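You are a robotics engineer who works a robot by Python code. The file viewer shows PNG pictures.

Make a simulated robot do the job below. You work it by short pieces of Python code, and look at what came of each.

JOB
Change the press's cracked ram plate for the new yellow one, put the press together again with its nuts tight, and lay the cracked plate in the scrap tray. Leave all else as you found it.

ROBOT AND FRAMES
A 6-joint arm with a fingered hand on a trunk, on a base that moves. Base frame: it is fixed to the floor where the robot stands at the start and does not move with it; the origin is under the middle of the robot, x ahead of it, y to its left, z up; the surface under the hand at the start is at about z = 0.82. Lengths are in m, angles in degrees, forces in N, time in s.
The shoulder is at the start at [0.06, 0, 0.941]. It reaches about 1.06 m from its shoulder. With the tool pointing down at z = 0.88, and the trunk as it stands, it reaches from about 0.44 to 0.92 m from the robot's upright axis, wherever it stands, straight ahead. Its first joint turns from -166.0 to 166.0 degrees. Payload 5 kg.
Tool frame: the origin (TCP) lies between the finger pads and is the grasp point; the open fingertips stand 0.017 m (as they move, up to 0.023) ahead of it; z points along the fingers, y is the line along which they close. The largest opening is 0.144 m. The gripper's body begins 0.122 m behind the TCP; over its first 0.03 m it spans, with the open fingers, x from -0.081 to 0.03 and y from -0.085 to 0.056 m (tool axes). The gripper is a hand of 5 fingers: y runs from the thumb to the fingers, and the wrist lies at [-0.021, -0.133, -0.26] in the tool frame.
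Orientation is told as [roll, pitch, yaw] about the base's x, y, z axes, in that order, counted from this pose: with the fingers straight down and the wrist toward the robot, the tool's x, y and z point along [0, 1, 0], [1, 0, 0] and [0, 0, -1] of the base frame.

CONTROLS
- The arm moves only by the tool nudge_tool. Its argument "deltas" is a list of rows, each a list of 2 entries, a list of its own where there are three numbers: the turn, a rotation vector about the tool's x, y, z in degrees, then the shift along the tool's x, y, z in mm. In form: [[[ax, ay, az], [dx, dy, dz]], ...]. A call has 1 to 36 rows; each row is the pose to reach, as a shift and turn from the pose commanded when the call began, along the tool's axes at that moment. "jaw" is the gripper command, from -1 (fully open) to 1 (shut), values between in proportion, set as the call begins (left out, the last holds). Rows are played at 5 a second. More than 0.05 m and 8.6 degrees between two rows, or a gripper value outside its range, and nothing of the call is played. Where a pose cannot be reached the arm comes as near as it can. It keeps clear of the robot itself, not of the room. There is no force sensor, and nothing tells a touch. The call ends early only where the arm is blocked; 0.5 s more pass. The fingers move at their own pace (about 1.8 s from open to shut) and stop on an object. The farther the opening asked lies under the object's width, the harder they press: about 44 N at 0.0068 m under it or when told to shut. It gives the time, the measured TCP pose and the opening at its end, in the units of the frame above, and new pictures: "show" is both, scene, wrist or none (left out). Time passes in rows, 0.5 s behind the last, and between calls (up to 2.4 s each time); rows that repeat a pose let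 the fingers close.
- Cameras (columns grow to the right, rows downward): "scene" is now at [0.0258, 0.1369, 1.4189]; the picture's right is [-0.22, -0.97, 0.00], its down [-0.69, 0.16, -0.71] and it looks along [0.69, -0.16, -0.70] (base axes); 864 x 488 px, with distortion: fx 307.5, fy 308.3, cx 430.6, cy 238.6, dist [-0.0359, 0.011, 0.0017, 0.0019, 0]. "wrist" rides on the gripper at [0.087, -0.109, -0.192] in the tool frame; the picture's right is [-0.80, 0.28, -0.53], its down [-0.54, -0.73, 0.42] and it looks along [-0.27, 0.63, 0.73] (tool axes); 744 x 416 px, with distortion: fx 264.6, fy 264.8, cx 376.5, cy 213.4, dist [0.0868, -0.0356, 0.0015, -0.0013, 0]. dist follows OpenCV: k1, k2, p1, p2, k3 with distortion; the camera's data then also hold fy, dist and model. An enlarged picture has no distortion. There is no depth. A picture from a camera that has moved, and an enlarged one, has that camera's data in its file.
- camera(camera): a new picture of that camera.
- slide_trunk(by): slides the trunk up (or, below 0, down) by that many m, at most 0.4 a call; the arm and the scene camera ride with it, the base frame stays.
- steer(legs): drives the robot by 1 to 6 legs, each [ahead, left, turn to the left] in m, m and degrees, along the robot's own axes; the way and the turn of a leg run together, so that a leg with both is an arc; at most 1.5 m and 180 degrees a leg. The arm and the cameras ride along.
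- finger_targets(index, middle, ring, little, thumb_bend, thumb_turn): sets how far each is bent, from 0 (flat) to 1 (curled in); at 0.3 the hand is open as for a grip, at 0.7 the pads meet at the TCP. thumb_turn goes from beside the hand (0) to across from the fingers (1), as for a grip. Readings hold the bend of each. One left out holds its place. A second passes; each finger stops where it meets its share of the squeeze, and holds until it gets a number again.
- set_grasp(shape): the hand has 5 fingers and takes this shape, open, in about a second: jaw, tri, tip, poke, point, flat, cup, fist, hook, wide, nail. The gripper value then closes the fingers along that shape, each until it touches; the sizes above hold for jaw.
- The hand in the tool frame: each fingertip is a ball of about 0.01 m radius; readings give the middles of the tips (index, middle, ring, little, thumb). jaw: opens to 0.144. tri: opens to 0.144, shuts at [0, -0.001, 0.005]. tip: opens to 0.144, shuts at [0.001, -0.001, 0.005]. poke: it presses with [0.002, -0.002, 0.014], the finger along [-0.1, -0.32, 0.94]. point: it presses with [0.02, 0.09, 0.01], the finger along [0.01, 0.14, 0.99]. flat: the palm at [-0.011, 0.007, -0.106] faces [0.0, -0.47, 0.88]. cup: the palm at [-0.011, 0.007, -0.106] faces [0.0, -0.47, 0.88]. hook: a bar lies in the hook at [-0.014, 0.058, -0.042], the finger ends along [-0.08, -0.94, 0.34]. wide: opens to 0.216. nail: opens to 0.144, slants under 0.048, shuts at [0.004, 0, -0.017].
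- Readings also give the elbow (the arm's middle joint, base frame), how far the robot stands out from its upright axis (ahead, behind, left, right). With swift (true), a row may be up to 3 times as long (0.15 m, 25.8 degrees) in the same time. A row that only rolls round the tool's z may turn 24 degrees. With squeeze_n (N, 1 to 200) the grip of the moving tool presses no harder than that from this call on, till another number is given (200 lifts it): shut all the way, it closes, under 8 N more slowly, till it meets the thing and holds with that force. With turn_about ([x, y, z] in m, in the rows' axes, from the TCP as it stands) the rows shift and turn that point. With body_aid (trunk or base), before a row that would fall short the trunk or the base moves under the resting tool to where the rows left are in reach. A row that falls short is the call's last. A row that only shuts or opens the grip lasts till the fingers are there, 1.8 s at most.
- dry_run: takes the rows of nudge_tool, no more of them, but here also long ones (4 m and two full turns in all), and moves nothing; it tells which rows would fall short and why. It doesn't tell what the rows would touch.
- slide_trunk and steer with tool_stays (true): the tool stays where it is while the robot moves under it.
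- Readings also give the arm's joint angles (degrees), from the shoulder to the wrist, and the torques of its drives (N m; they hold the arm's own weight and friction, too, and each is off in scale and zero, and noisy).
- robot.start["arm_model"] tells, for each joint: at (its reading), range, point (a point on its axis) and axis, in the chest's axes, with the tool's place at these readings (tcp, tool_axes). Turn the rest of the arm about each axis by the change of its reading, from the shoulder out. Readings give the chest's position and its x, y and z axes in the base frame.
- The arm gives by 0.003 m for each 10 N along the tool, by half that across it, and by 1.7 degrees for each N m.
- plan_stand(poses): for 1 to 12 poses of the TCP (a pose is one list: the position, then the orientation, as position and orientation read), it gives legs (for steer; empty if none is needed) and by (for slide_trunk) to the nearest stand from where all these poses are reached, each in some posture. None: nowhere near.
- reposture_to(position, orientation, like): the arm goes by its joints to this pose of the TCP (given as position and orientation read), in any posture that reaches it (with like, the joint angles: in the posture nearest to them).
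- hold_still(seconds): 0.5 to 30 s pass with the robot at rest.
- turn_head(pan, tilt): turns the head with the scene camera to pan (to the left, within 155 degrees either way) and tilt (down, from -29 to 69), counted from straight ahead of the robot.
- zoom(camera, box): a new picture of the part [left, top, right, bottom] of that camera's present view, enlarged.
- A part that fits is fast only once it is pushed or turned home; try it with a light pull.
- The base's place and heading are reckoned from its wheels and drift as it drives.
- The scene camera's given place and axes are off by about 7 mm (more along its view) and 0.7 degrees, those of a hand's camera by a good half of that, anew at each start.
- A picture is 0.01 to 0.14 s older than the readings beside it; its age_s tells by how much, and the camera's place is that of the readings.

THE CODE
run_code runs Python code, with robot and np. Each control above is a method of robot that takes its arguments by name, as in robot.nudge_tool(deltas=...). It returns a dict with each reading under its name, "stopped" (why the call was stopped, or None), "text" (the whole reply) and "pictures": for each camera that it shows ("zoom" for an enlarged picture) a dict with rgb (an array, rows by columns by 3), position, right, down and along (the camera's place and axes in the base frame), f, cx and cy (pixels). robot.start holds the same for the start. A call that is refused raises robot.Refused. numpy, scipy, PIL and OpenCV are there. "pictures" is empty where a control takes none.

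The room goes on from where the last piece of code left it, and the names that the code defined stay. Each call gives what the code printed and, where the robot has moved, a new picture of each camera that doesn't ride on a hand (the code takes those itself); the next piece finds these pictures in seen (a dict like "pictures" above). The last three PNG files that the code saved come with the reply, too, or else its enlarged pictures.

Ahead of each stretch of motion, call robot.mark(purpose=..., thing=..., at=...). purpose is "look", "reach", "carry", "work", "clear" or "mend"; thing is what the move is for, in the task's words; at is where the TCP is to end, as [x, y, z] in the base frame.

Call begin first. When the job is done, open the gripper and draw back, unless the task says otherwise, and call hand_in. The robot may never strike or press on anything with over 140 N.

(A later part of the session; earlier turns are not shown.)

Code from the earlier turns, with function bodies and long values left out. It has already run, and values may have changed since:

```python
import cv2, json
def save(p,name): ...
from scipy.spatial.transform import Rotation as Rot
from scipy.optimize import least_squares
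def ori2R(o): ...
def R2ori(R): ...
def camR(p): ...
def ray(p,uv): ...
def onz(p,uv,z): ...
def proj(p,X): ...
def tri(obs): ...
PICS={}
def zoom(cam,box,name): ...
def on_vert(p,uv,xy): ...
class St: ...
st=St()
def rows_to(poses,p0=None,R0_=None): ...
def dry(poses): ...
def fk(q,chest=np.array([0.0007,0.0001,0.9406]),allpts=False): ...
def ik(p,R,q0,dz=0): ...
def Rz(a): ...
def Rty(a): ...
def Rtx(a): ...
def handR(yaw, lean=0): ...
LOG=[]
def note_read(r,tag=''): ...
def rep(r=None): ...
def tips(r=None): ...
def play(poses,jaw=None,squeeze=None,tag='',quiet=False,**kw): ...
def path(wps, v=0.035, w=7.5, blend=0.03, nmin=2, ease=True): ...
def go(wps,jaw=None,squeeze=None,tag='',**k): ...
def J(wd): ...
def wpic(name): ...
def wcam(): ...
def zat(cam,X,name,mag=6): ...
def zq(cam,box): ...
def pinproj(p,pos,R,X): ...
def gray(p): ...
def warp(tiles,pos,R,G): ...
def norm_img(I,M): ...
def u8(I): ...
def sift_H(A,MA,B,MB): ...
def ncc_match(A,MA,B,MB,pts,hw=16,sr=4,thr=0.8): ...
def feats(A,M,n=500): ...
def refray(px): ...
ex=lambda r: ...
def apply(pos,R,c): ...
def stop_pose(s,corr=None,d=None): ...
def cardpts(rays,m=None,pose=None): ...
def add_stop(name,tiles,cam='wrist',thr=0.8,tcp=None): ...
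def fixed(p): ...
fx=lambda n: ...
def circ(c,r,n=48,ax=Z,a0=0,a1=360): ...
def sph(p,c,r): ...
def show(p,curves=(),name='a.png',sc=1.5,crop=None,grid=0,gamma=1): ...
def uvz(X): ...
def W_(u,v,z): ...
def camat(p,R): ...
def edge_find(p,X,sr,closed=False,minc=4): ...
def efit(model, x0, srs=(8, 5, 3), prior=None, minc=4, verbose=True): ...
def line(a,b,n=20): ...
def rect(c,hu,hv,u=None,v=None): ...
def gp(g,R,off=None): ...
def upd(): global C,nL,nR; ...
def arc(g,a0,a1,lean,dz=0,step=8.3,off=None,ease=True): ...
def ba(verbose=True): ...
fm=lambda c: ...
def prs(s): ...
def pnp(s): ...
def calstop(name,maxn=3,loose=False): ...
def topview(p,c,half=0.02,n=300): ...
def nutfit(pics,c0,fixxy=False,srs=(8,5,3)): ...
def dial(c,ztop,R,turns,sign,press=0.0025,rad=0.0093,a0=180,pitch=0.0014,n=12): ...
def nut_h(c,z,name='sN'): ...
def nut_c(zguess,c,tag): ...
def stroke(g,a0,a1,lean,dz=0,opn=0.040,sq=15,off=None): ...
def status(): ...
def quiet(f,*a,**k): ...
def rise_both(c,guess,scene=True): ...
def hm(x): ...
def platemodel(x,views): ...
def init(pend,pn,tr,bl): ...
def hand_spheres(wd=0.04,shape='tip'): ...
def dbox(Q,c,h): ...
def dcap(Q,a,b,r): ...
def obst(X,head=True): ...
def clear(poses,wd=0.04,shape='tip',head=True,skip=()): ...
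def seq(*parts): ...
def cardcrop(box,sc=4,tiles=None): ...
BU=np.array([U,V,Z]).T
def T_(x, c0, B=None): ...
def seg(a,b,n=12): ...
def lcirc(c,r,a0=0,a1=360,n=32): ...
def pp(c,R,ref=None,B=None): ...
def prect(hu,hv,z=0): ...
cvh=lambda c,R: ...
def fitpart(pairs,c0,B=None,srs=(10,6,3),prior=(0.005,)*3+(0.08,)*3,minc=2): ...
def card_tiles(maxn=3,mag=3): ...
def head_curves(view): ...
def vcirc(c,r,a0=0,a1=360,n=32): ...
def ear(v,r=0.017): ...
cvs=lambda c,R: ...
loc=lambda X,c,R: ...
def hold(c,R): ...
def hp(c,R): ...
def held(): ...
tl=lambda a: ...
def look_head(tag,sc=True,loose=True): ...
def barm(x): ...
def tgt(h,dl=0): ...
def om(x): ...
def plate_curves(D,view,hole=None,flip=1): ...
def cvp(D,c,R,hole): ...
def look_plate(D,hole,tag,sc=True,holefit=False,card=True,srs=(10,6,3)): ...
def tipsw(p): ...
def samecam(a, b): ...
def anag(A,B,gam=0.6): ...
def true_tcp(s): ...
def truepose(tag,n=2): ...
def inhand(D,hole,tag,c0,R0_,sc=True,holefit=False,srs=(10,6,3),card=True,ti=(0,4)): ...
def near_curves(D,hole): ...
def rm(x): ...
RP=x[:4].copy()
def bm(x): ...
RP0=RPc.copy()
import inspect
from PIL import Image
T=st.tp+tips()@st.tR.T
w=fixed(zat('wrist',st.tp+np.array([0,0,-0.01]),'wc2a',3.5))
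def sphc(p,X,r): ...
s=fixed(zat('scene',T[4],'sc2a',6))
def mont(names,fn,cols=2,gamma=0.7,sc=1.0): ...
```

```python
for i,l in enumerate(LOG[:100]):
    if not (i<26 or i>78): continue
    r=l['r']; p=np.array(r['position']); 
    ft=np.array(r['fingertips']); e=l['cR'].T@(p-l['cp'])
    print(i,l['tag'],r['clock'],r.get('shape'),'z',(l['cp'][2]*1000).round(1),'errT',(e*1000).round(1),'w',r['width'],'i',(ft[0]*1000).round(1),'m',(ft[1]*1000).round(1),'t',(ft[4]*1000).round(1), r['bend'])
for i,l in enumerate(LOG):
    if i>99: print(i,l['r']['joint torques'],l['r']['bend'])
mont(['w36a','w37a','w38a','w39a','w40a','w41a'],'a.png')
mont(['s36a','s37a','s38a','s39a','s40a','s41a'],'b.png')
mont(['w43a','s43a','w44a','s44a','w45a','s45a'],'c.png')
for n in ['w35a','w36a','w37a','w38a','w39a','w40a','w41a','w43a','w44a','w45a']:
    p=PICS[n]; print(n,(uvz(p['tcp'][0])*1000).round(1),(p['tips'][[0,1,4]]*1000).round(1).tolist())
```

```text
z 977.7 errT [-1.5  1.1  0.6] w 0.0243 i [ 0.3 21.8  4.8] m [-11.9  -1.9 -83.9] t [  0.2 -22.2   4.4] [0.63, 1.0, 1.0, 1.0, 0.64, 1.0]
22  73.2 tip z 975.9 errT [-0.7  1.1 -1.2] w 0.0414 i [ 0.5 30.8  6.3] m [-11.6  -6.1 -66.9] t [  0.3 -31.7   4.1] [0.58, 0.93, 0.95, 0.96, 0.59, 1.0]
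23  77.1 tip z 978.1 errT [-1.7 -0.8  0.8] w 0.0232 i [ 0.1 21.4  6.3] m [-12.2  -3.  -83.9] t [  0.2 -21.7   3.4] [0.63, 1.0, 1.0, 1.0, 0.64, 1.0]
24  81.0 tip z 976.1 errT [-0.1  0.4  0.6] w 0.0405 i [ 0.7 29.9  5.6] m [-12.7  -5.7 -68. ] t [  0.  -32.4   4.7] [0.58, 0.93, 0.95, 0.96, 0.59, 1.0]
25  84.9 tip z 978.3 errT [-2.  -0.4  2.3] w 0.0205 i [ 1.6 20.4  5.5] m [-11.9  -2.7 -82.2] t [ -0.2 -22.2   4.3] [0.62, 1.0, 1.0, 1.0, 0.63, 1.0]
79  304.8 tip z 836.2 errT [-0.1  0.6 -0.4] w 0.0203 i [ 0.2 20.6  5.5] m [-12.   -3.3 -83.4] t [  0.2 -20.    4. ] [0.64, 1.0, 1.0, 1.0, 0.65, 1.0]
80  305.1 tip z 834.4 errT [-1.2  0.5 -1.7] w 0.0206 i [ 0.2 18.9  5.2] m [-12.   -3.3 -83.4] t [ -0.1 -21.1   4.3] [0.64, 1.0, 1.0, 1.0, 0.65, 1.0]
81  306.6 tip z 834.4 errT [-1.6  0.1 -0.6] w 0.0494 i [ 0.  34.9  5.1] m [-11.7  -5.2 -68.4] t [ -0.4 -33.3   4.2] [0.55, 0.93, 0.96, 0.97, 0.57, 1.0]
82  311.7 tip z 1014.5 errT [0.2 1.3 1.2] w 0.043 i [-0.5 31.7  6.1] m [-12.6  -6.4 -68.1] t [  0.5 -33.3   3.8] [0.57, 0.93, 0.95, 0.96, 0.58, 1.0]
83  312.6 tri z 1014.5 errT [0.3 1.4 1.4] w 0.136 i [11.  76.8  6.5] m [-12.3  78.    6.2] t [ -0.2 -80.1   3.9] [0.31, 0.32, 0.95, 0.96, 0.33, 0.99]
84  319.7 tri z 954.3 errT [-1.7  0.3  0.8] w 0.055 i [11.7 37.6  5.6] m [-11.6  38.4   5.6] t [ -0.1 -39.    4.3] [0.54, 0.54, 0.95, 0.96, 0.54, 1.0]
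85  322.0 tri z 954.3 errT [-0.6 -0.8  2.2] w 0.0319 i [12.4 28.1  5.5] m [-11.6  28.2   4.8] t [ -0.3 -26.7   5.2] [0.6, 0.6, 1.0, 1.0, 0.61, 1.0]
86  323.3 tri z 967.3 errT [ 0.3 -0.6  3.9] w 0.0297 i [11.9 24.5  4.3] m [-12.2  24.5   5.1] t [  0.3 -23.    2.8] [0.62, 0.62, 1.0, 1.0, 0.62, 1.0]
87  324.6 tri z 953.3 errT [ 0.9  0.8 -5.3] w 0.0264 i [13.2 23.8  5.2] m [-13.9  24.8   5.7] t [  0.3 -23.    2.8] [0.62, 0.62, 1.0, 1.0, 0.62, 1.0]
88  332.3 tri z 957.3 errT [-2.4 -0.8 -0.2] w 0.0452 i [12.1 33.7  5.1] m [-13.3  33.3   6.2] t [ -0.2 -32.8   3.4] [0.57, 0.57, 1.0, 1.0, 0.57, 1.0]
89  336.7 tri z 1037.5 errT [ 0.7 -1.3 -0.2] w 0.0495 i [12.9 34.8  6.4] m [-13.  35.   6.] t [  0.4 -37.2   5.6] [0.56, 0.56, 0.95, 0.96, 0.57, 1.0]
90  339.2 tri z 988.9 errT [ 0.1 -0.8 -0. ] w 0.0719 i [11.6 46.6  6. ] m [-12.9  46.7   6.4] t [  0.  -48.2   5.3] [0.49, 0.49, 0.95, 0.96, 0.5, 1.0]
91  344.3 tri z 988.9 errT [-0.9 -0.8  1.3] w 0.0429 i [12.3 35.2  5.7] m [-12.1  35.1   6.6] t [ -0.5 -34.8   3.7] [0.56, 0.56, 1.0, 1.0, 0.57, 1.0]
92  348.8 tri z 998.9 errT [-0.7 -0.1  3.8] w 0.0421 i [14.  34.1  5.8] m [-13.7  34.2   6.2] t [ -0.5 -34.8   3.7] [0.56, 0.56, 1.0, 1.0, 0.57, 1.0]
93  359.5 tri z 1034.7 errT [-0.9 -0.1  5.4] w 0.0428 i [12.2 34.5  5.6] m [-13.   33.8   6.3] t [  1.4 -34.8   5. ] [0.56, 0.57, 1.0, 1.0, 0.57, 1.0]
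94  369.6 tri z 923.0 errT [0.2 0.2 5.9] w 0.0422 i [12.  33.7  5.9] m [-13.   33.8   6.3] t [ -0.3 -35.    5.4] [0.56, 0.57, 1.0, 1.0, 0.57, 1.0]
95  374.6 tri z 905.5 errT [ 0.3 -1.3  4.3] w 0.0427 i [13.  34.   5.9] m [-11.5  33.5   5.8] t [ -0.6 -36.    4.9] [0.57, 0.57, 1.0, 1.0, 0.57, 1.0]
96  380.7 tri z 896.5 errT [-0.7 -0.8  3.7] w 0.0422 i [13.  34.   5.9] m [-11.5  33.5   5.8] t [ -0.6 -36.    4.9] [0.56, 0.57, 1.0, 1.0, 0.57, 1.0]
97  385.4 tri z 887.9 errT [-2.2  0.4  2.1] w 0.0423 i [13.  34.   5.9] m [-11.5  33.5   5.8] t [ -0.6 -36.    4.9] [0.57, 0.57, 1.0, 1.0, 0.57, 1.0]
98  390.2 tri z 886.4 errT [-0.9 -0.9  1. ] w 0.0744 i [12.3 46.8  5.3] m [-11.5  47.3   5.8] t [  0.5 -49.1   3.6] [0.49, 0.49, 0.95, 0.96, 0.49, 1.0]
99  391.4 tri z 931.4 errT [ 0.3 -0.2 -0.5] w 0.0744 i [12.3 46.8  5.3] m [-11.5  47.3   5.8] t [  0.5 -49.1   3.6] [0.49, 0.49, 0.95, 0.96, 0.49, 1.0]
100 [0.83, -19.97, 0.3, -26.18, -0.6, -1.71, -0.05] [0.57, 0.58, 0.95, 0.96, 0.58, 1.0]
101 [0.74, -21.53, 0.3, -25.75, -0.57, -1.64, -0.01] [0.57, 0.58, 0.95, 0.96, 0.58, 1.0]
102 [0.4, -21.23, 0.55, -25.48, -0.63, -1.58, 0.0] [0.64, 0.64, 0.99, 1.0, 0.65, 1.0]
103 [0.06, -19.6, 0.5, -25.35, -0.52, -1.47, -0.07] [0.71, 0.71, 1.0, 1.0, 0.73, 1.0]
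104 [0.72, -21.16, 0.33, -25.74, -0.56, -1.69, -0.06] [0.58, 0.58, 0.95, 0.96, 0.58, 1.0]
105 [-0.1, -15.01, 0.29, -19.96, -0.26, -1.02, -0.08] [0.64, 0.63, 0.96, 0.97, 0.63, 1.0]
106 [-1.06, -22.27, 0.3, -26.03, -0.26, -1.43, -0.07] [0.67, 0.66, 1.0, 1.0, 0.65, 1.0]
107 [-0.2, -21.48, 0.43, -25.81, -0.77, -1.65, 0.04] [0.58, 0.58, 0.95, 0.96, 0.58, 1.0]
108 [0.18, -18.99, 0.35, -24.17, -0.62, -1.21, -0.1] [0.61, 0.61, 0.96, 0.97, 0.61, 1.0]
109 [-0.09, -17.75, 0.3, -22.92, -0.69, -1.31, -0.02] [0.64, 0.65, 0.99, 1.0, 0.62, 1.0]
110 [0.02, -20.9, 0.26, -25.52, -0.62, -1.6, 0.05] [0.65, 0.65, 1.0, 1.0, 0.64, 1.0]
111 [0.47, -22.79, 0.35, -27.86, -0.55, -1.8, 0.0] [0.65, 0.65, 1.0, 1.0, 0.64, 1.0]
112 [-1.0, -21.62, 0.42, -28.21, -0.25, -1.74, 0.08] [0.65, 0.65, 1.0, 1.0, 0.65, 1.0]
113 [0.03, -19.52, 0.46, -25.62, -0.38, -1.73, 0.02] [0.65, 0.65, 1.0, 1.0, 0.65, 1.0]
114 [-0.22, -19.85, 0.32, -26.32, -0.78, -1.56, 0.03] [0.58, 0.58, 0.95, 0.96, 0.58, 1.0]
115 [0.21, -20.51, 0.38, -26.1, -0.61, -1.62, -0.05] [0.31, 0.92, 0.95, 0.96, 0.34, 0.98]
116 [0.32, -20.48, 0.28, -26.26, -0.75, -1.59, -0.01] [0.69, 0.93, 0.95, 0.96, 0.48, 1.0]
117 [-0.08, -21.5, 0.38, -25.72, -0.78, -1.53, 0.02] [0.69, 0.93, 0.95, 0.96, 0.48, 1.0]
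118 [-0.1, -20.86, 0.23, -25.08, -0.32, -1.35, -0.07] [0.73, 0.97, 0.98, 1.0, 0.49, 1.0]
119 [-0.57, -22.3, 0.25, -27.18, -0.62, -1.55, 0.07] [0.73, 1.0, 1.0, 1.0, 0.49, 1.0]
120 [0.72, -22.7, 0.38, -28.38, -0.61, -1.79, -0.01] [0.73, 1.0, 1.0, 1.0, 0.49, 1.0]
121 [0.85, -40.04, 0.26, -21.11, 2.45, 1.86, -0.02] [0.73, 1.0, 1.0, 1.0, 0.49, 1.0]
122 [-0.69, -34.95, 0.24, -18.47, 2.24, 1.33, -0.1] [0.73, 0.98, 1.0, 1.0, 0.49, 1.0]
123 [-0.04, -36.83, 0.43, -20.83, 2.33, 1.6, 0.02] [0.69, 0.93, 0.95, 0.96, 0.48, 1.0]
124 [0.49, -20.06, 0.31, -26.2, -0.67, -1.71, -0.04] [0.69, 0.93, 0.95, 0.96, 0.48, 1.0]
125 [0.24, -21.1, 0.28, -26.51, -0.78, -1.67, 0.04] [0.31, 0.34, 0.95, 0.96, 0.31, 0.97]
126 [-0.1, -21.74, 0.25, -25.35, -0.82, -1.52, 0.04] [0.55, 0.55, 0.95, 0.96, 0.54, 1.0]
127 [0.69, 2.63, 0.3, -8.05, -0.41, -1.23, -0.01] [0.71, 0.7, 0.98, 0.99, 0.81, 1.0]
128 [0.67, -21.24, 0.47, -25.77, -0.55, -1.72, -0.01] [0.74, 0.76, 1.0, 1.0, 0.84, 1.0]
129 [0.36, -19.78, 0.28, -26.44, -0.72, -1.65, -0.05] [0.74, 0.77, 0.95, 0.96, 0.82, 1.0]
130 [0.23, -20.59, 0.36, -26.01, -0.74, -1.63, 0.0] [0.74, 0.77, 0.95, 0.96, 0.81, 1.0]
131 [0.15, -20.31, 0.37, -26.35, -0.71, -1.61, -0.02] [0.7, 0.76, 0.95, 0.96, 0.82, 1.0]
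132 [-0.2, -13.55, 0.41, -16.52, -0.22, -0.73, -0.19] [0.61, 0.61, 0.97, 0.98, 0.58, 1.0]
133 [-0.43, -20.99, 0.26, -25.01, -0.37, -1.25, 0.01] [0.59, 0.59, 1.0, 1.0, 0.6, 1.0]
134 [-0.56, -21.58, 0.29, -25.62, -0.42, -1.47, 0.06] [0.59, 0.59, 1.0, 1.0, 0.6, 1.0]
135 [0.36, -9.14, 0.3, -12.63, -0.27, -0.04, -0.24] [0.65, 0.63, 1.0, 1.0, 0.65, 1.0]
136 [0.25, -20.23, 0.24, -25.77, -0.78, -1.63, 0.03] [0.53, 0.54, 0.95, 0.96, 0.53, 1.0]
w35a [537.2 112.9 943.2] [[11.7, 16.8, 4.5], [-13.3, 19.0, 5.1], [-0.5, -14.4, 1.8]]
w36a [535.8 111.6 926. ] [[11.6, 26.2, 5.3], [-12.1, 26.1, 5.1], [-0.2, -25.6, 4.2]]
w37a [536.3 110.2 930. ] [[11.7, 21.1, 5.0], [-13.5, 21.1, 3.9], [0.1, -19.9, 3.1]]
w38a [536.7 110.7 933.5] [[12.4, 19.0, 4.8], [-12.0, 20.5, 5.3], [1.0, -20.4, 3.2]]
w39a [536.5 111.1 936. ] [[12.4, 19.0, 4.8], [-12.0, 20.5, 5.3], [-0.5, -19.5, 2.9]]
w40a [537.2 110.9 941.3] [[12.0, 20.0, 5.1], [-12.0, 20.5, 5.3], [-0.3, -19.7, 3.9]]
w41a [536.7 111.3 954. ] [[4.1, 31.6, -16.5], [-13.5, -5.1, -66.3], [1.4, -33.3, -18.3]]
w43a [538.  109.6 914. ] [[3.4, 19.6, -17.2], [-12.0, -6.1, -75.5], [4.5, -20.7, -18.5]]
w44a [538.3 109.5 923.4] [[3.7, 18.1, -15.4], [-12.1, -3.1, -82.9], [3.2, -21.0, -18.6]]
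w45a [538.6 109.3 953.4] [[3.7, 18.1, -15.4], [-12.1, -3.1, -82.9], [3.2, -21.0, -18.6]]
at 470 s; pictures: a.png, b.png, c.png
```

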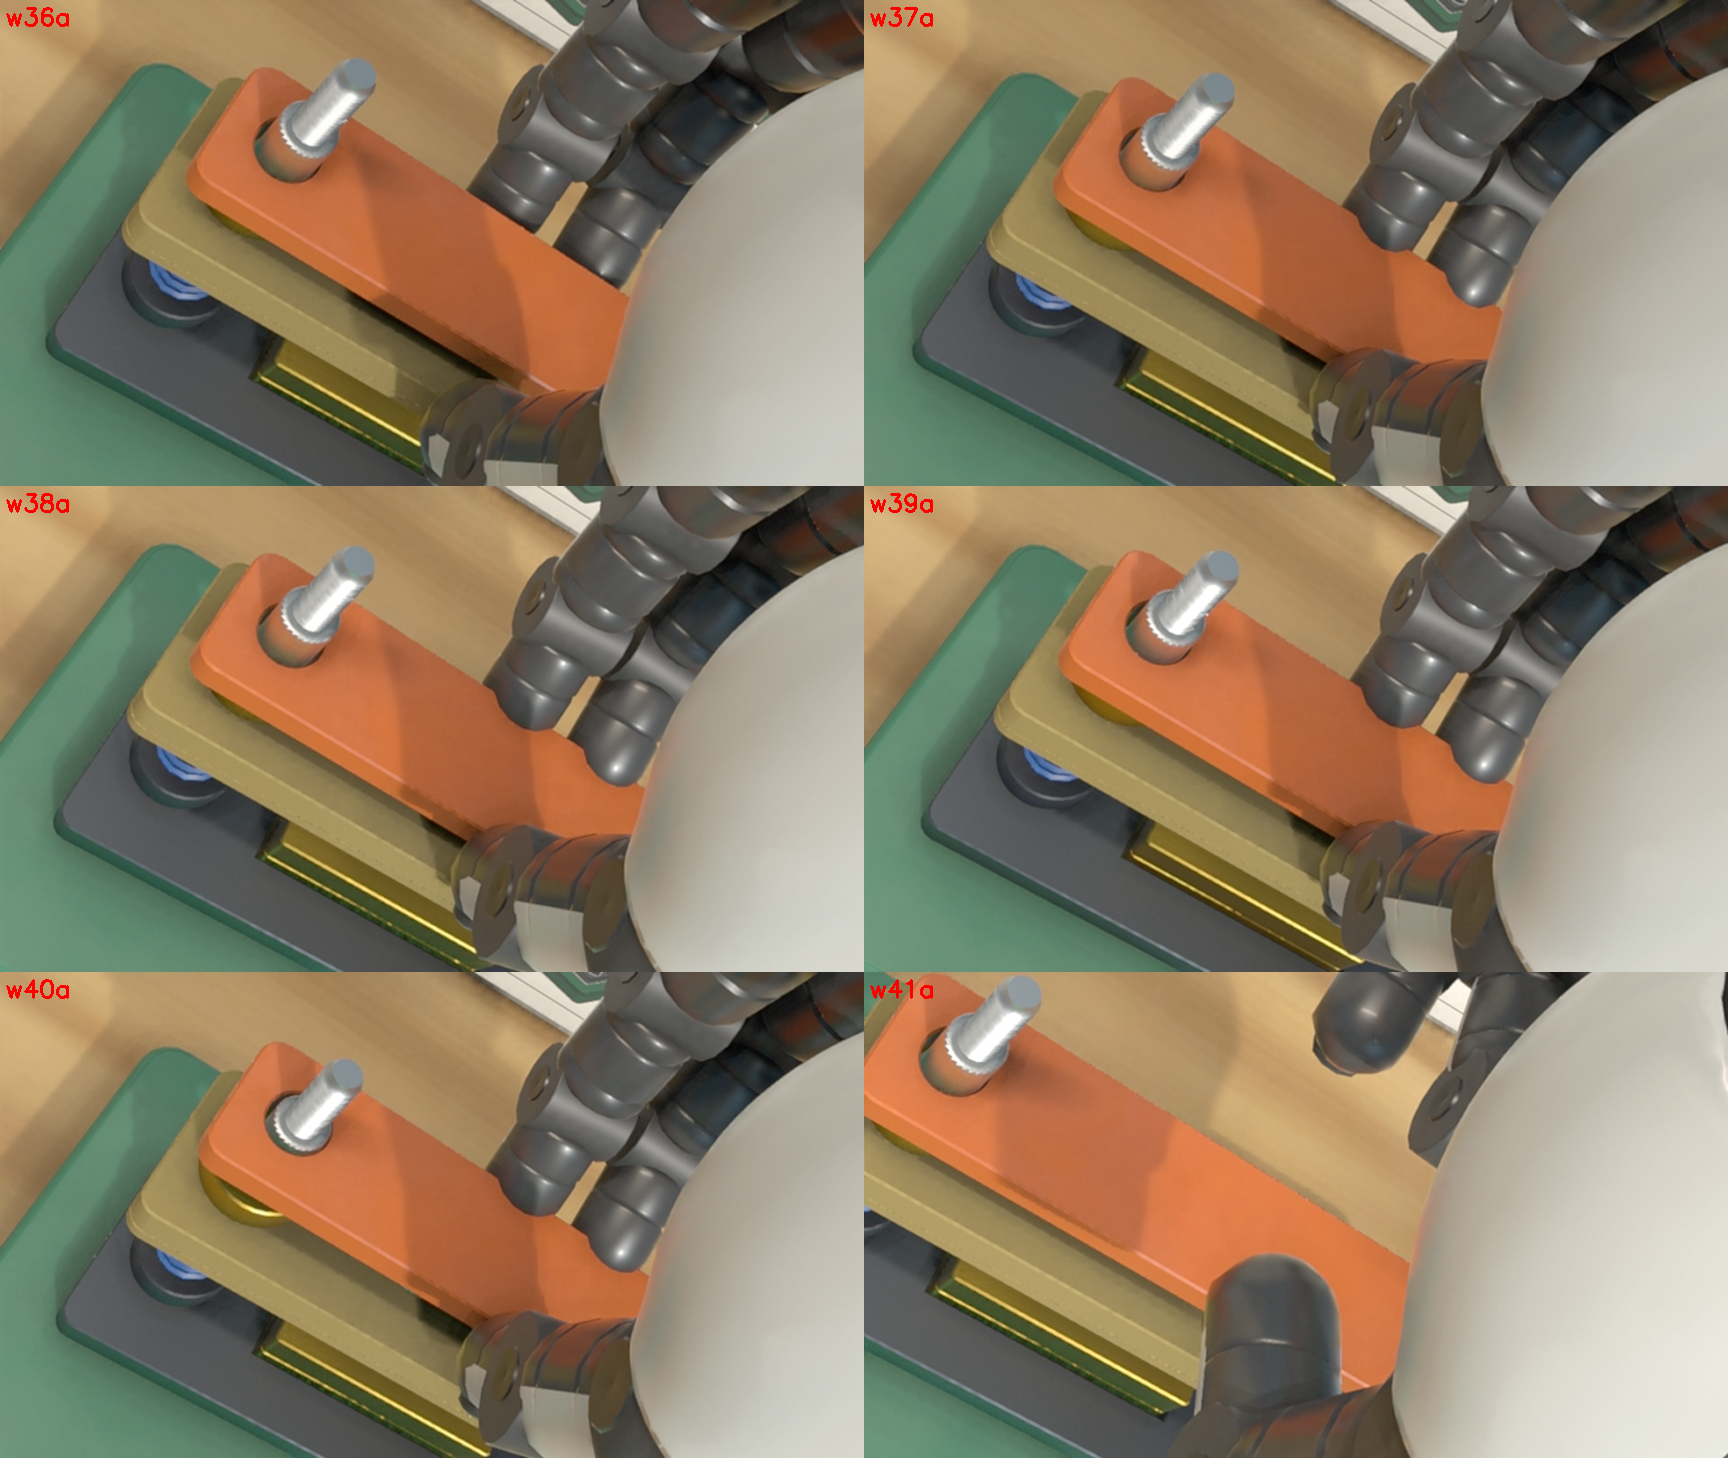

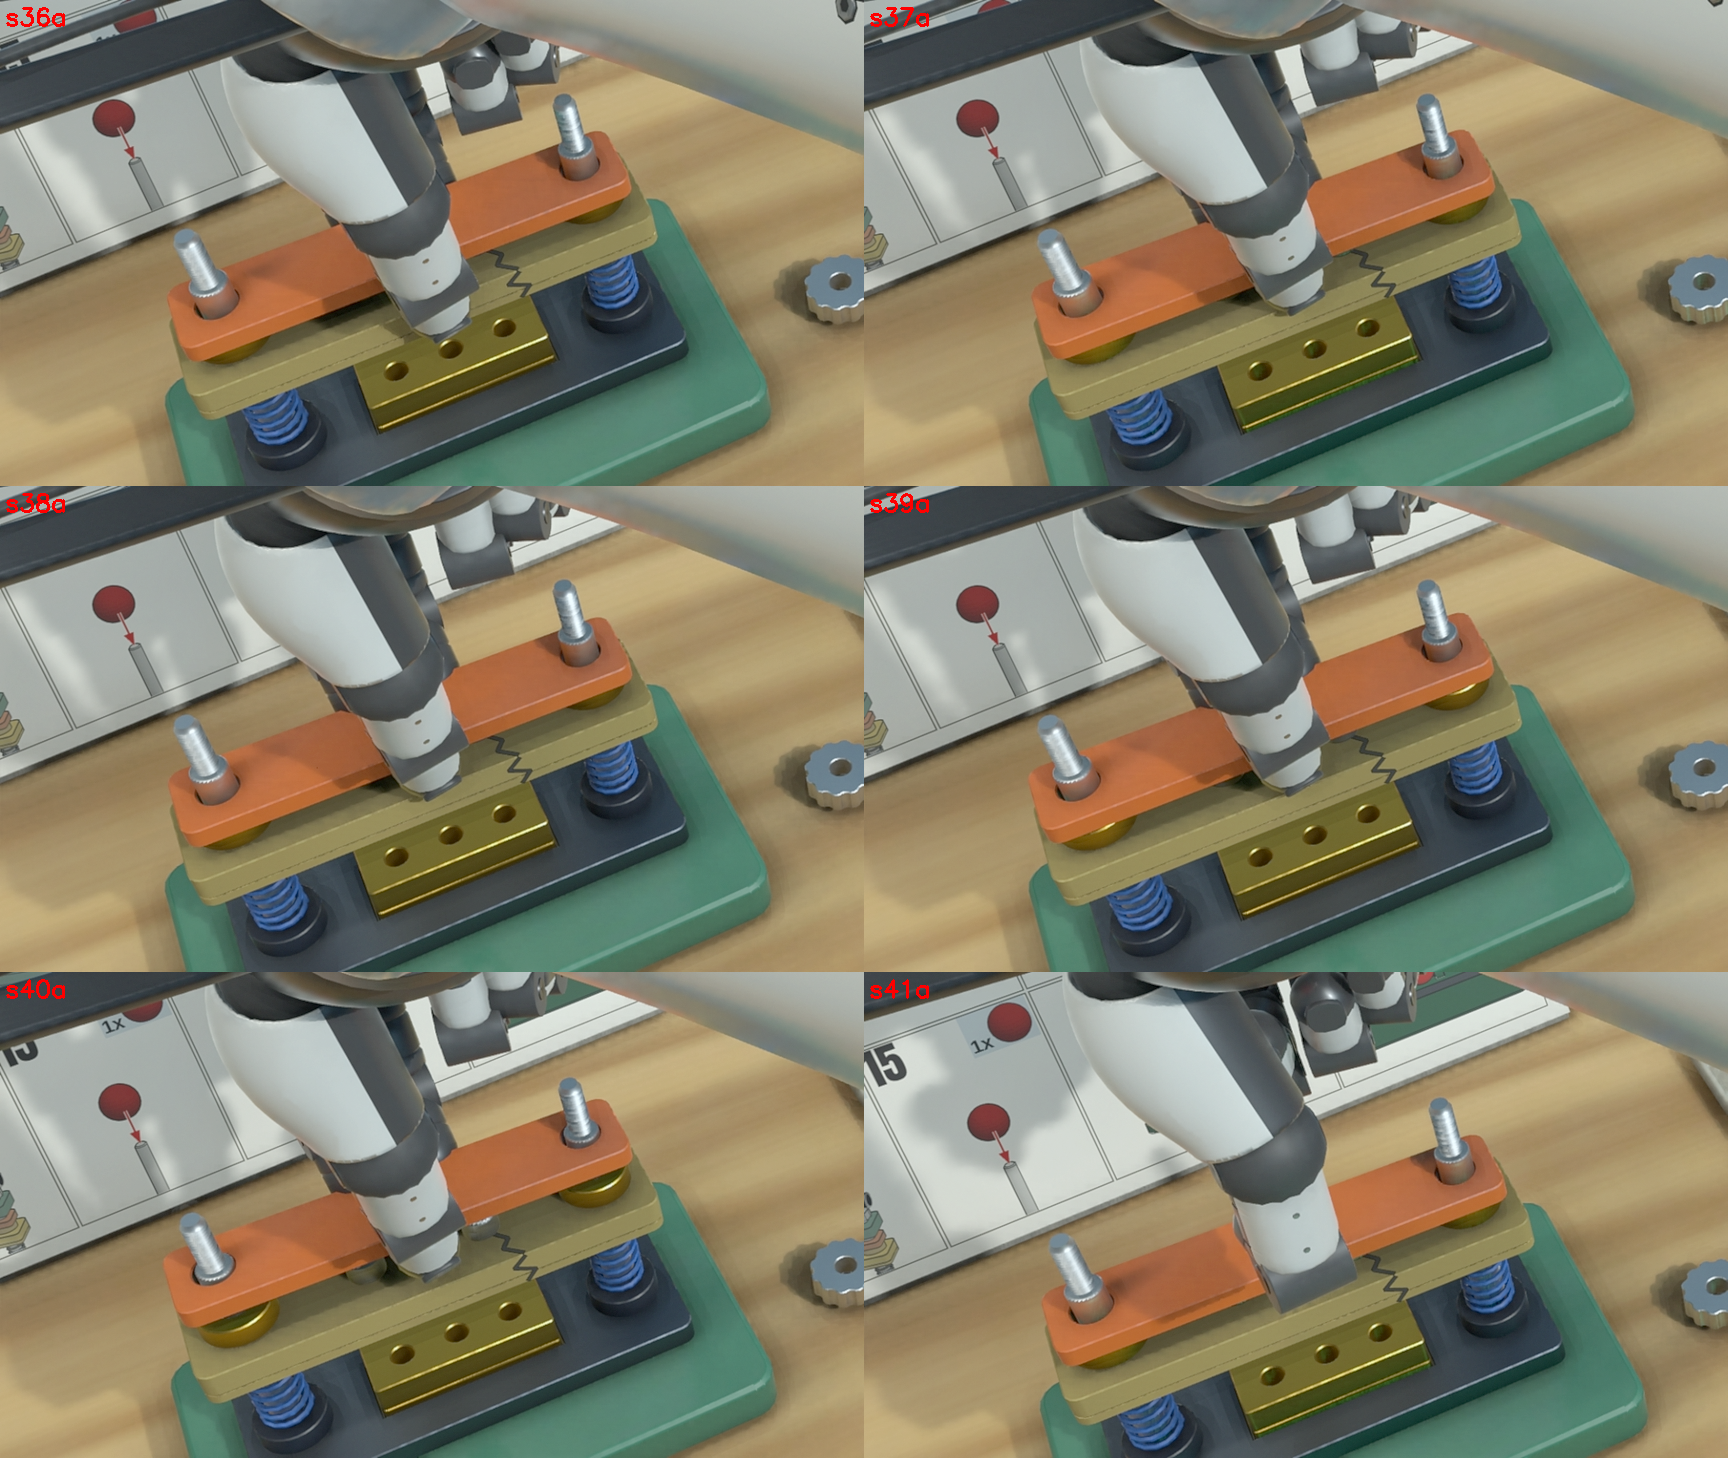

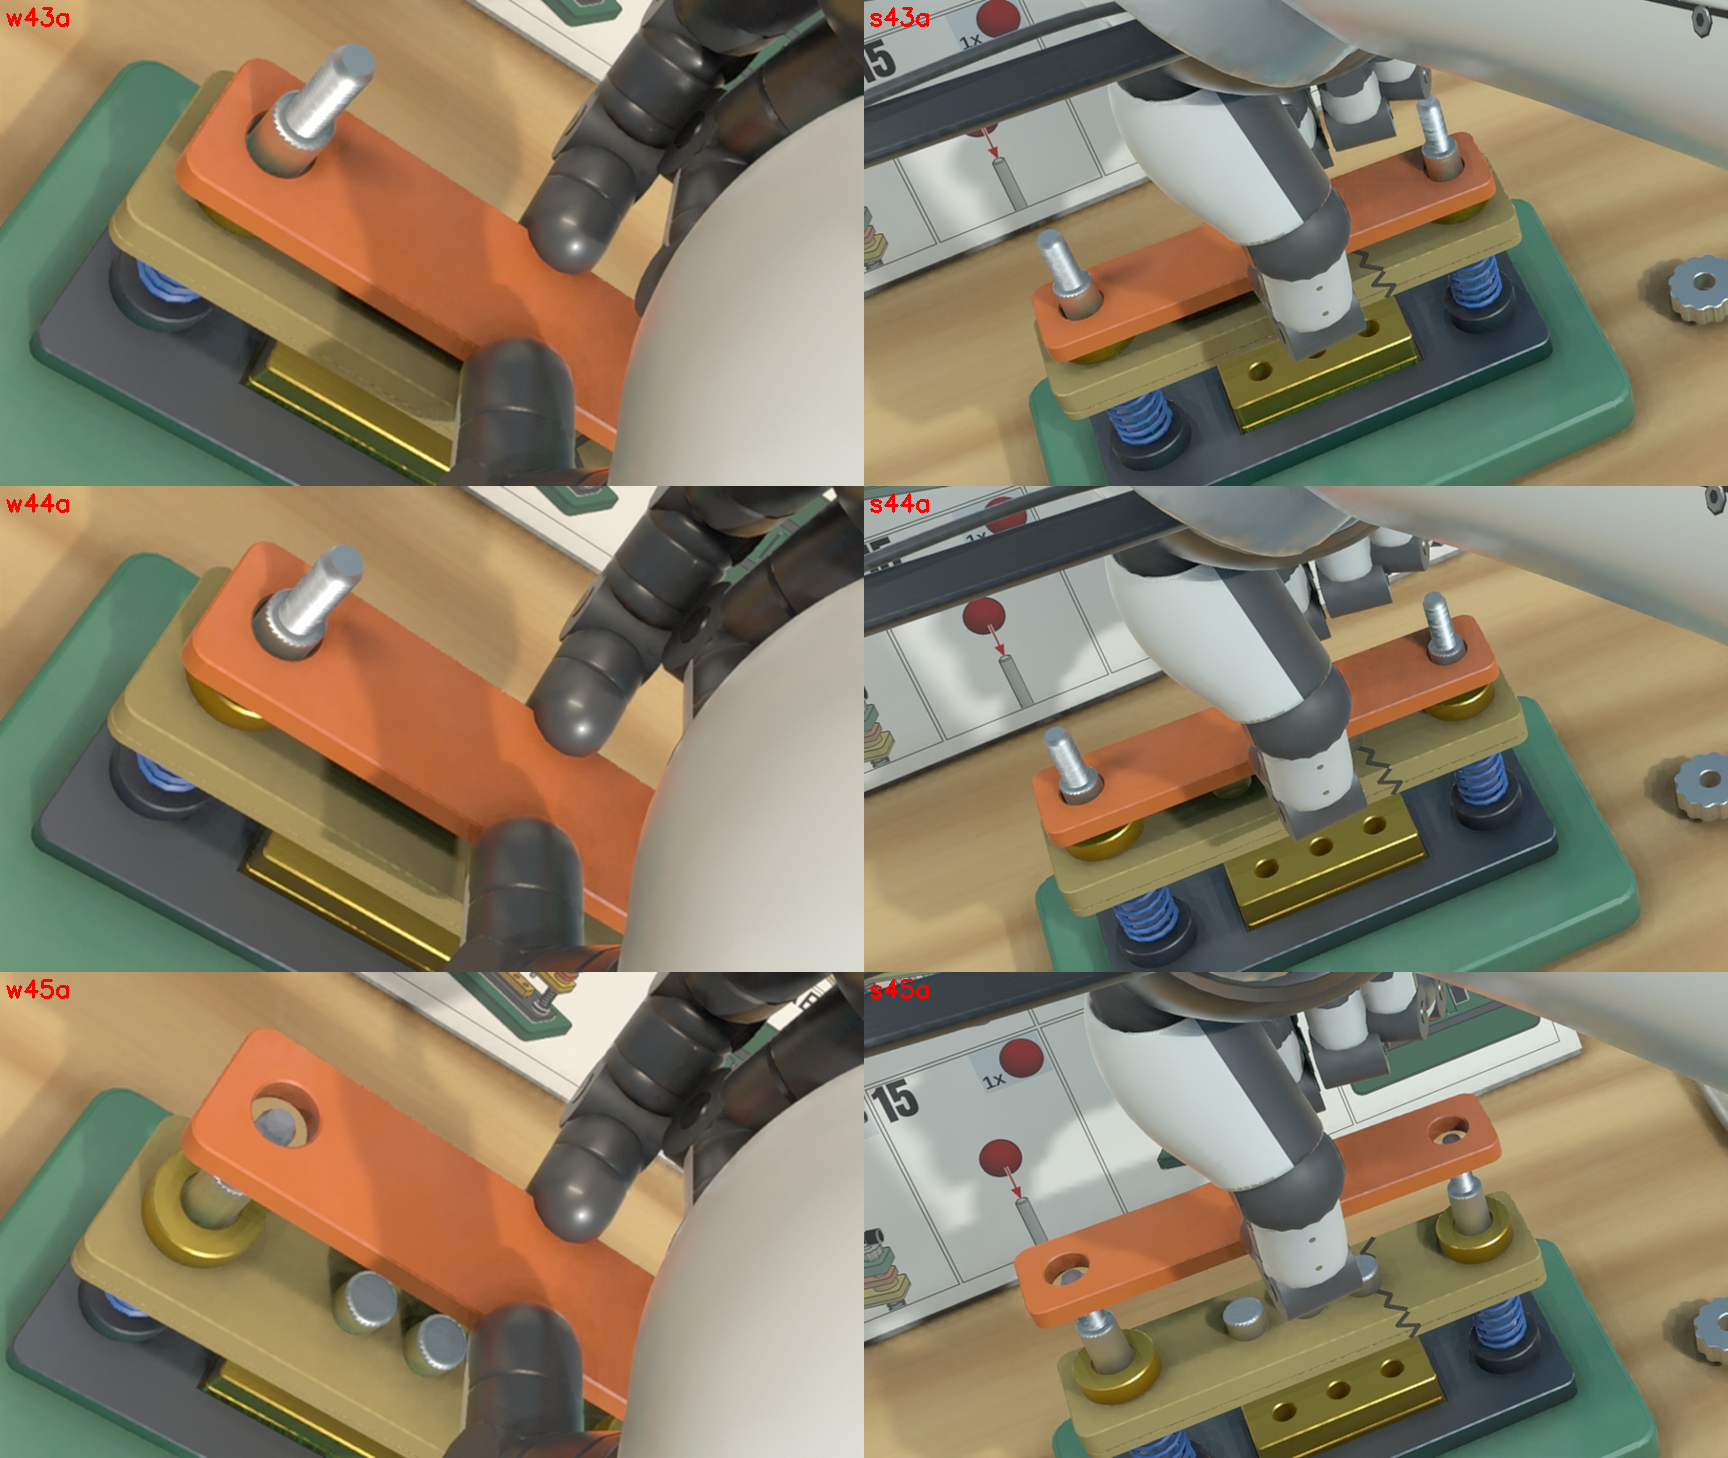

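```python
print(robot.start['arm_model'])
for n in ['s46a','s47a']:
    p=PICS[n]; f=fixed(p); tp,tR=p['tcp']; T=tp+p['tips']@tR.T
    show(f,[sphc(f,t,0.01) for t in T],n+'x.png',sc=2,gamma=0.6,grid=20)
```

```text
{'at': [4.78, -16.96, 0.0, 114.97, -9.84, 52.64, -20.59], 'range': [[-164.0, 164.0], [-84.0, 118.0], [0.0, 0.0], [2.0, 147.0], [-164.0, 164.0], [-164.0, 164.0], [-172.0, 172.0]], 'point': [[0.0597, -0.0003, -0.1714], [0.0596, -0.0003, 0.0003], [0.0288, 0.0022, 0.1018], [-0.006, 0.005, 0.35], [0.129, -0.0063, 0.3705], [0.4043, -0.0293, 0.3318], [0.4464, -0.0293, 0.2759]], 'axis': [[0.0004, 0.0004, -1.0], [0.0834, 0.9965, 0.0004], [0.0, 0.0, 0.0], [0.0834, 0.9965, 0.0004], [0.9869, -0.0825, -0.139], [0.5442, 0.8107, -0.2157], [0.6022, 0.0003, -0.7984]], 'slides': [False, False, False, False, False, False, False], 'tcp': [0.5377, -0.0079, 0.0716], 'tool_axes': [[0.0, 1.0, 0.0004], [1.0, 0.0, 0.0004], [0.0004, 0.0004, -1.0]]}
at 470 s; pictures: s46ax.png, s47ax.png
```

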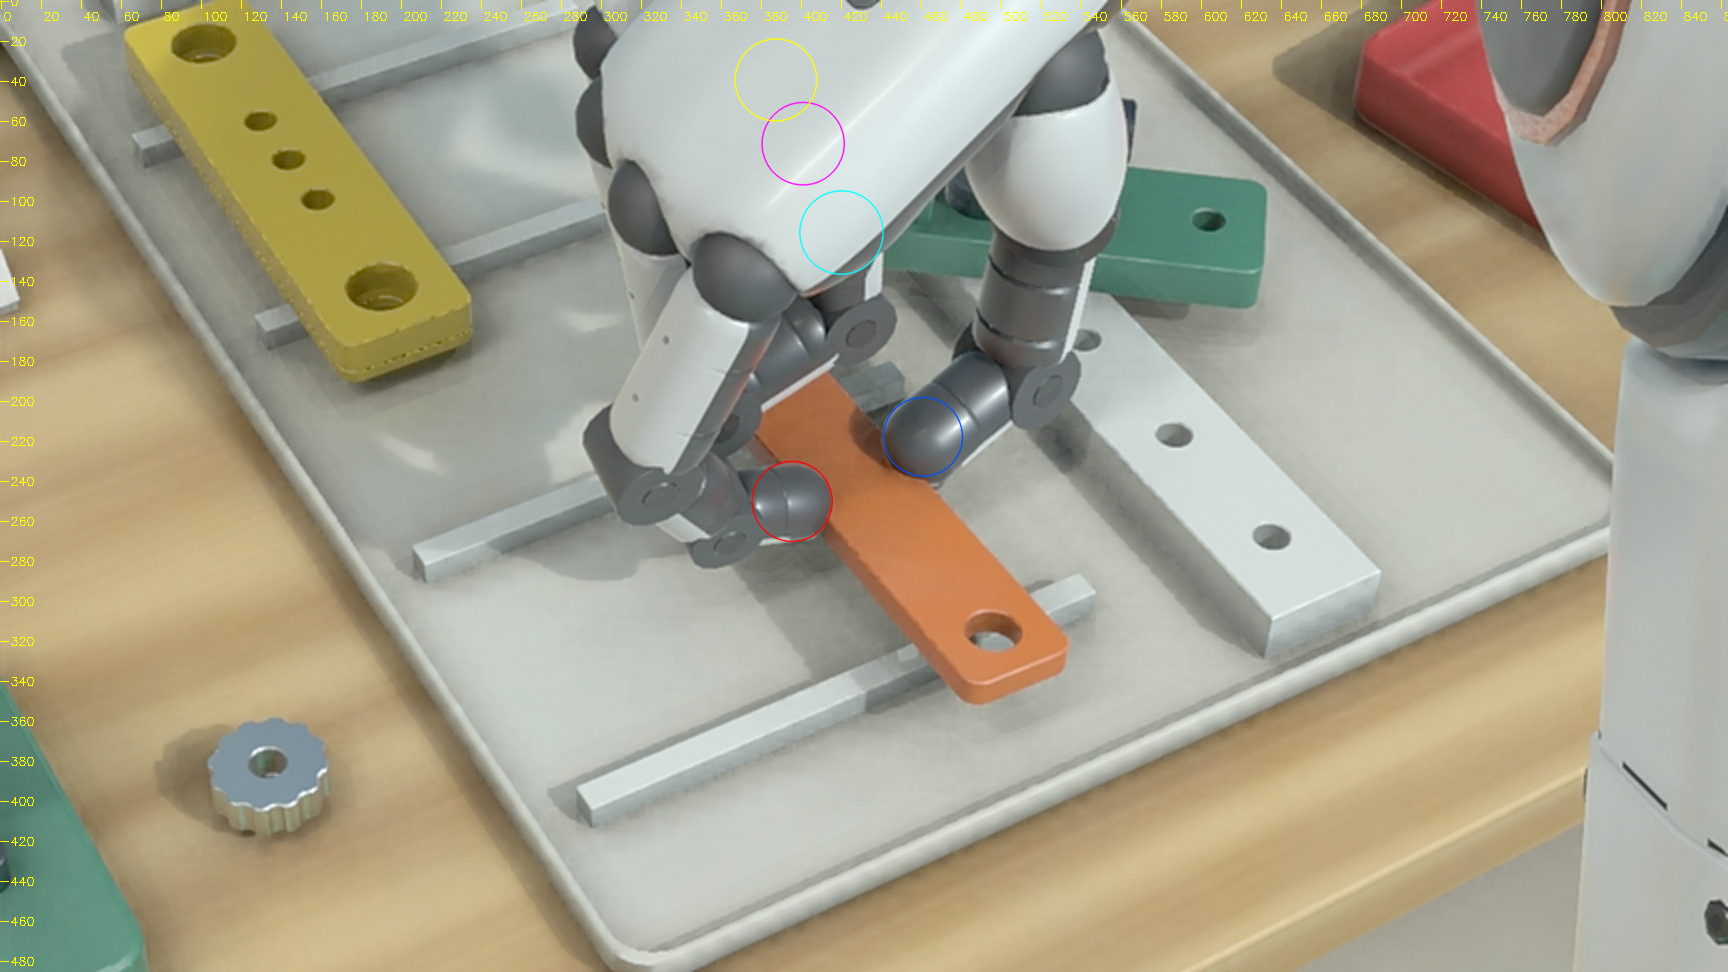

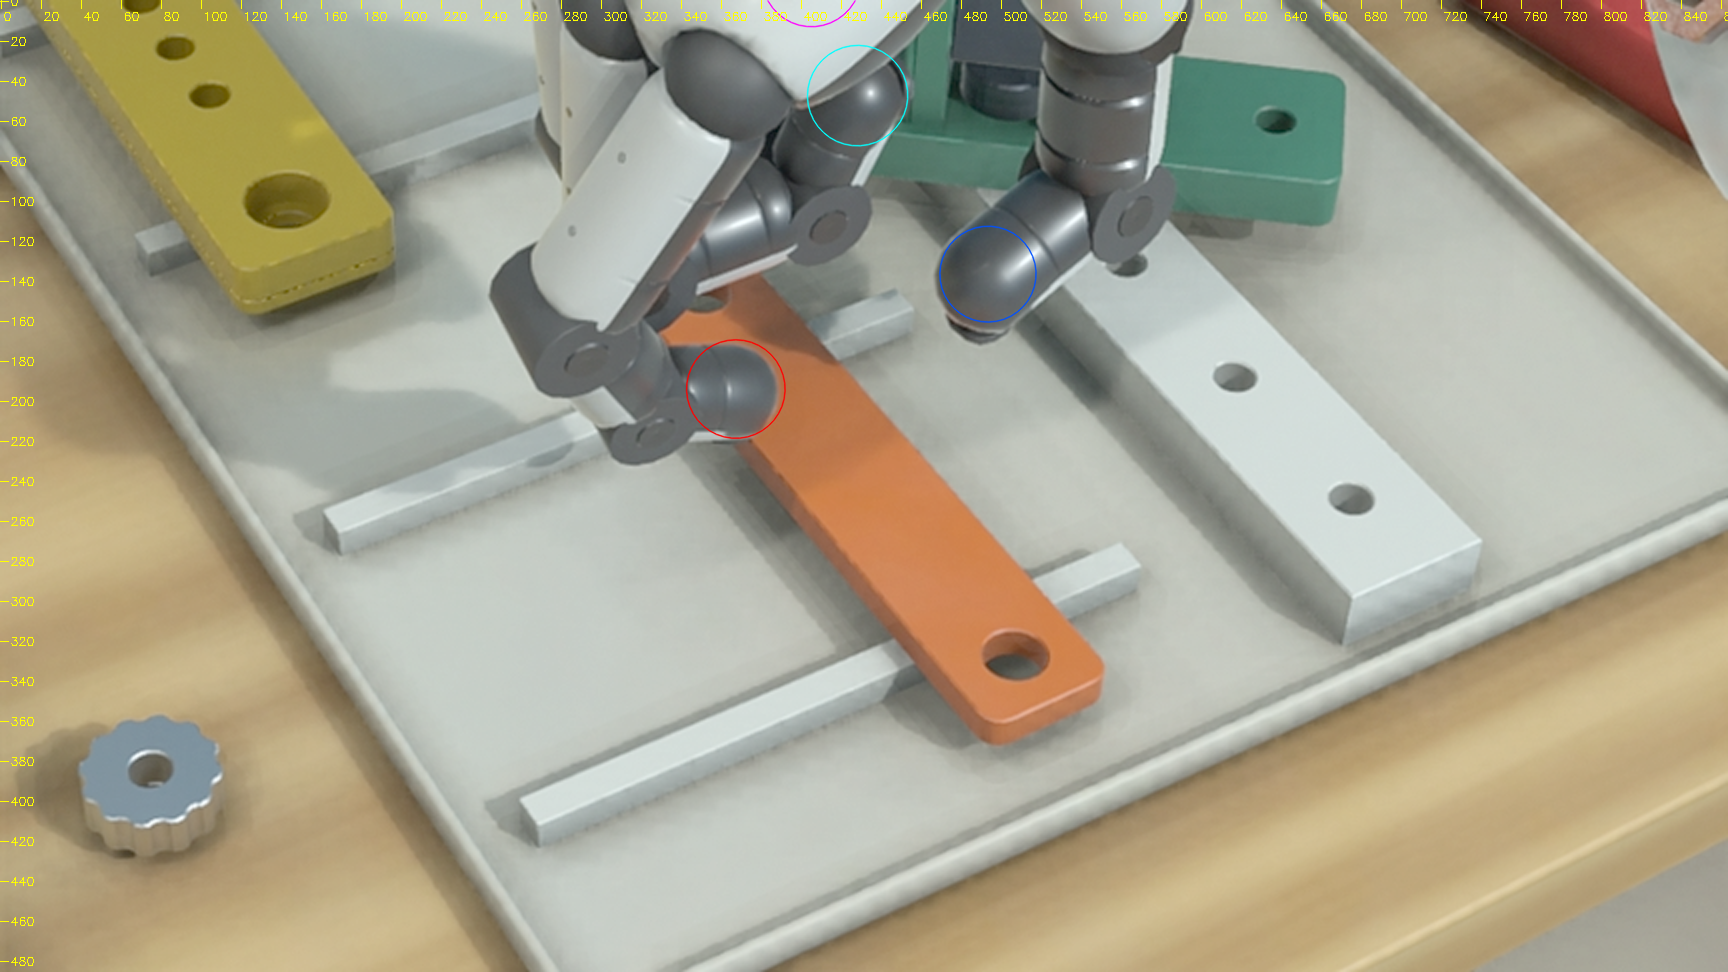

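```python
AM=robot.start['arm_model']; JI=[0,1,3,4,5,6]
def fk(q):
    Rc=np.eye(3); tc=np.zeros(3); out=[]
    for j in JI:
        a=Rc@np.array(AM['axis'][j]); a/=np.linalg.norm(a); o=Rc@np.array(AM['point'][j])+tc
        Rj=Rot.from_rotvec(a*np.radians(q[j]-AM['at'][j])).as_matrix()
        Rc=Rj@Rc; tc=Rj@(tc-o)+o; out.append((a,o,Rc.copy(),tc.copy()))
    return out, Rc@np.array(AM['tcp'])+tc
G=np.array([0,0,9.81])
def greg(q):
    F,tcp=fk(q); Y=np.zeros((6,24))
    for j,(a,o,_,_) in enumerate(F):
        for k in range(j,6):
            ak,ok,Rk,tk=F[k]; Y[j,4*k]=a@np.cross(ok-o,G)
            for m in range(3): Y[j,4*k+1+m]=a@np.cross(Rk[:,m],G)
    return Y
def jac(q):
    F,tcp=fk(q); return np.array([np.r_[np.cross(a,tcp-o),a] for a,o,_,_ in F])
def qt(r): return r['joint angles'], np.array(r['joint torques'])[JI]
free=[i for i,l in enumerate(LOG) if (l['r']['width']>0.039 and i not in list(range(88,98))+[132])]+[89,90,129,130,131,103]
Ys=np.array([greg(qt(LOG[i]['r'])[0]) for i in free]); Ts=np.array([qt(LOG[i]['r'])[1] for i in free])
sig=np.array([0.5,0.7,0.4,0.15,0.08,0.05])
def fres(x):
    th,s,b=x[:24],x[24:30],x[30:36]
    return np.r_[(((Ys@th)*(1+s)+b-Ts)/sig).ravel(),th/5,s/0.05,b/1.0]
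o=least_squares(fres,np.zeros(36),loss='soft_l1'); GX=o.x
print(len(free),'res sd',((Ys@GX[:24])*(1+GX[24:30])+GX[30:]-Ts).std(0).round(2),GX[24:].round(2))
def force(r=None):
    # force of the world on the hand at the TCP (uvz, N), and moments
    r=r or st.r; q,t=qt(r); d=(t-GX[30:])/(1+GX[24:30])-greg(q)@GX[:24]; Jm=jac(q)
    A=np.vstack([Jm/sig[:,None],np.diag([1/15,1/15,1/50,1/0.3,1/0.3,1/0.3])]); w=-np.linalg.lstsq(A,np.r_[d/sig,np.zeros(6)],rcond=None)[0]
    return uvz(w[:3]).round(1),uvz(w[3:]).round(2)
for i in list(range(84,137)): print(i,LOG[i]['r']['shape'],(LOG[i]['cp'][2]*1000).round(1),*force(LOG[i]['r']))
```

```text
61 res sd [0.34 1.04 0.96 0.41 0.22 0.06] [-0.   -0.    0.05  0.   -0.49 -0.01  0.24  0.26  0.07  0.91  0.12 -0.16]
84 tri 954.3 [ 0.8  0.4 -1.4] [-0.11  0.09 -0.02]
85 tri 954.3 [ 0.1 -0.2 -2.9] [-0.02  0.   -0.13]
86 tri 967.3 [ -0.8   1.5 -13.2] [-0.13  0.21 -0.19]
87 tri 953.3 [ 1.8  0.5 10.7] [-0.05  0.1  -0.27]
88 tri 957.3 [ 0.2 -0.8 -0.6] [ 0.01 -0.12  0.  ]
89 tri 1037.5 [ 0.3  0.5 -0.7] [-0.06 -0.04  0.03]
90 tri 988.9 [-0.8  0.4 -0.8] [-0.05  0.08  0.03]
91 tri 988.9 [-1.  3. -5.] [ 0.12 -0.02 -0.04]
92 tri 998.9 [  0.2   1.1 -16.1] [ 0.26 -0.14 -0.15]
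93 tri 1034.7 [  0.    0.1 -14.1] [-0.06 -0.02 -0.03]
94 tri 923.0 [ -0.3   0.2 -15.9] [ 0.13 -0.04 -0.04]
95 tri 905.5 [  0.3   0.9 -15.9] [ 0.04  0.03 -0.03]
96 tri 896.5 [ -1.2  -0.1 -15.8] [ 0.1  -0.07 -0.04]
97 tri 887.9 [-2.7  0.2 -2.2] [-0.06 -0.01 -0.04]
98 tri 886.4 [ 0.1  0.6 -2.4] [-0.01 -0.21 -0.11]
99 tri 931.4 [ 0.4 -0.1 -1.5] [ 0.22 -0.08  0.  ]
100 tri 977.7 [-1.   0.2  1. ] [-0.18 -0.   -0.15]
101 tri 933.7 [ 0.5  0.6 -0.5] [-0.18  0.12 -0.08]
102 tri 933.7 [ 0.8  0.3 -0.1] [-0.09  0.13 -0.01]
103 tri 946.7 [ 0.9 -0.3  0.8] [-0.03 -0.06 -0.07]
104 tri 930.0 [-0.3  0.3 -0. ] [-0.17  0.07 -0.15]
105 tri 930.0 [-0.1 -0.9 10.8] [-0.04 -0.05  0.01]
106 tri 943.0 [ 4.1 -1.5 -2.5] [ 0.    0.1  -0.11]
107 tri 925.5 [ 0.4 -0.3 -0.7] [0.07 0.18 0.08]
108 tri 925.5 [2.  0.5 1.5] [ 0.06 -0.16  0.04]
109 tri 928.5 [-0.3 -0.3  5.4] [0.1  0.01 0.12]
110 tri 932.5 [ 0.3 -0.3  0.2] [-0.02  0.12  0.05]
111 tri 936.5 [ 0.5  0.1 -4. ] [-0.14  0.01 -0.12]
112 tri 942.5 [ 0.7 -2.4 -3.7] [ 0.04 -0.15 -0.04]
113 tri 933.5 [-2.  -1.4  2. ] [-0.08 -0.06 -0.1 ]
114 tri 953.5 [ 0.  -0.5 -0. ] [ 0.13 -0.09  0.11]
115 nail 953.5 [ 0.2 -0.2  0. ] [-0.05 -0.01 -0.08]
116 nail 953.5 [ 0.1  0.2 -0.3] [-0.   -0.03  0.02]
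117 nail 915.0 [ 1.2  0.2 -1.4] [0.1  0.07 0.12]
118 nail 915.0 [ 2.7 -0.3 -1. ] [-0.05 -0.09 -0.07]
119 nail 924.0 [ 2.3 -0.6 -4.1] [ 0.12 -0.03  0.13]
120 nail 954.0 [ 0.7  0.5 -4.4] [-0.15 -0.05 -0.12]
121 nail 837.7 [ 0.6  1.7 -8.1] [ 0.12  0.02 -0.12]
122 nail 822.7 [-2.3 -0.1  2. ] [ 0.2  -0.19 -0.08]
123 nail 862.7 [-1.4  1.1 -3.3] [ 0.19 -0.25 -0.09]
124 nail 981.7 [-0.9 -0.1  1. ] [-0.11  0.02 -0.11]
125 tri 981.7 [ 0.3  0.  -0.2] [-0.05  0.12  0.03]
126 tri 910.7 [ 1.2  0.2 -1. ] [0.1  0.15 0.14]
127 tri 910.7 [-21.   -4.6  46.5] [ 0.04 -0.03  0.08]
128 tri 923.7 [-0.4  0.2  0.3] [-0.18  0.14 -0.11]
129 tri 947.6 [-0.6 -0.1 -0.1] [-0.   -0.12 -0.06]
130 tri 947.6 [ 0.1 -0.  -0. ] [-0.02  0.06  0.  ]
131 tri 947.6 [ 0.2 -0.2 -0.5] [ 0.01 -0.05 -0.01]
132 tri 908.7 [ 0.9 -0.6 15.4] [-0.03  0.13 -0.03]
133 tri 908.7 [ 3.6 -0.4 -1.8] [ 0.02 -0.08  0.07]
134 tri 908.7 [ 2.2 -1.  -1.9] [0.01 0.04 0.05]
135 tri 918.7 [ 2.1  0.8 22. ] [ 0.02 -0.1   0.18]
136 tri 934.7 [-0.7 -0.1  0.6] [0.   0.03 0.04]
at 470 s; pictures: none, as the robot has not moved
```

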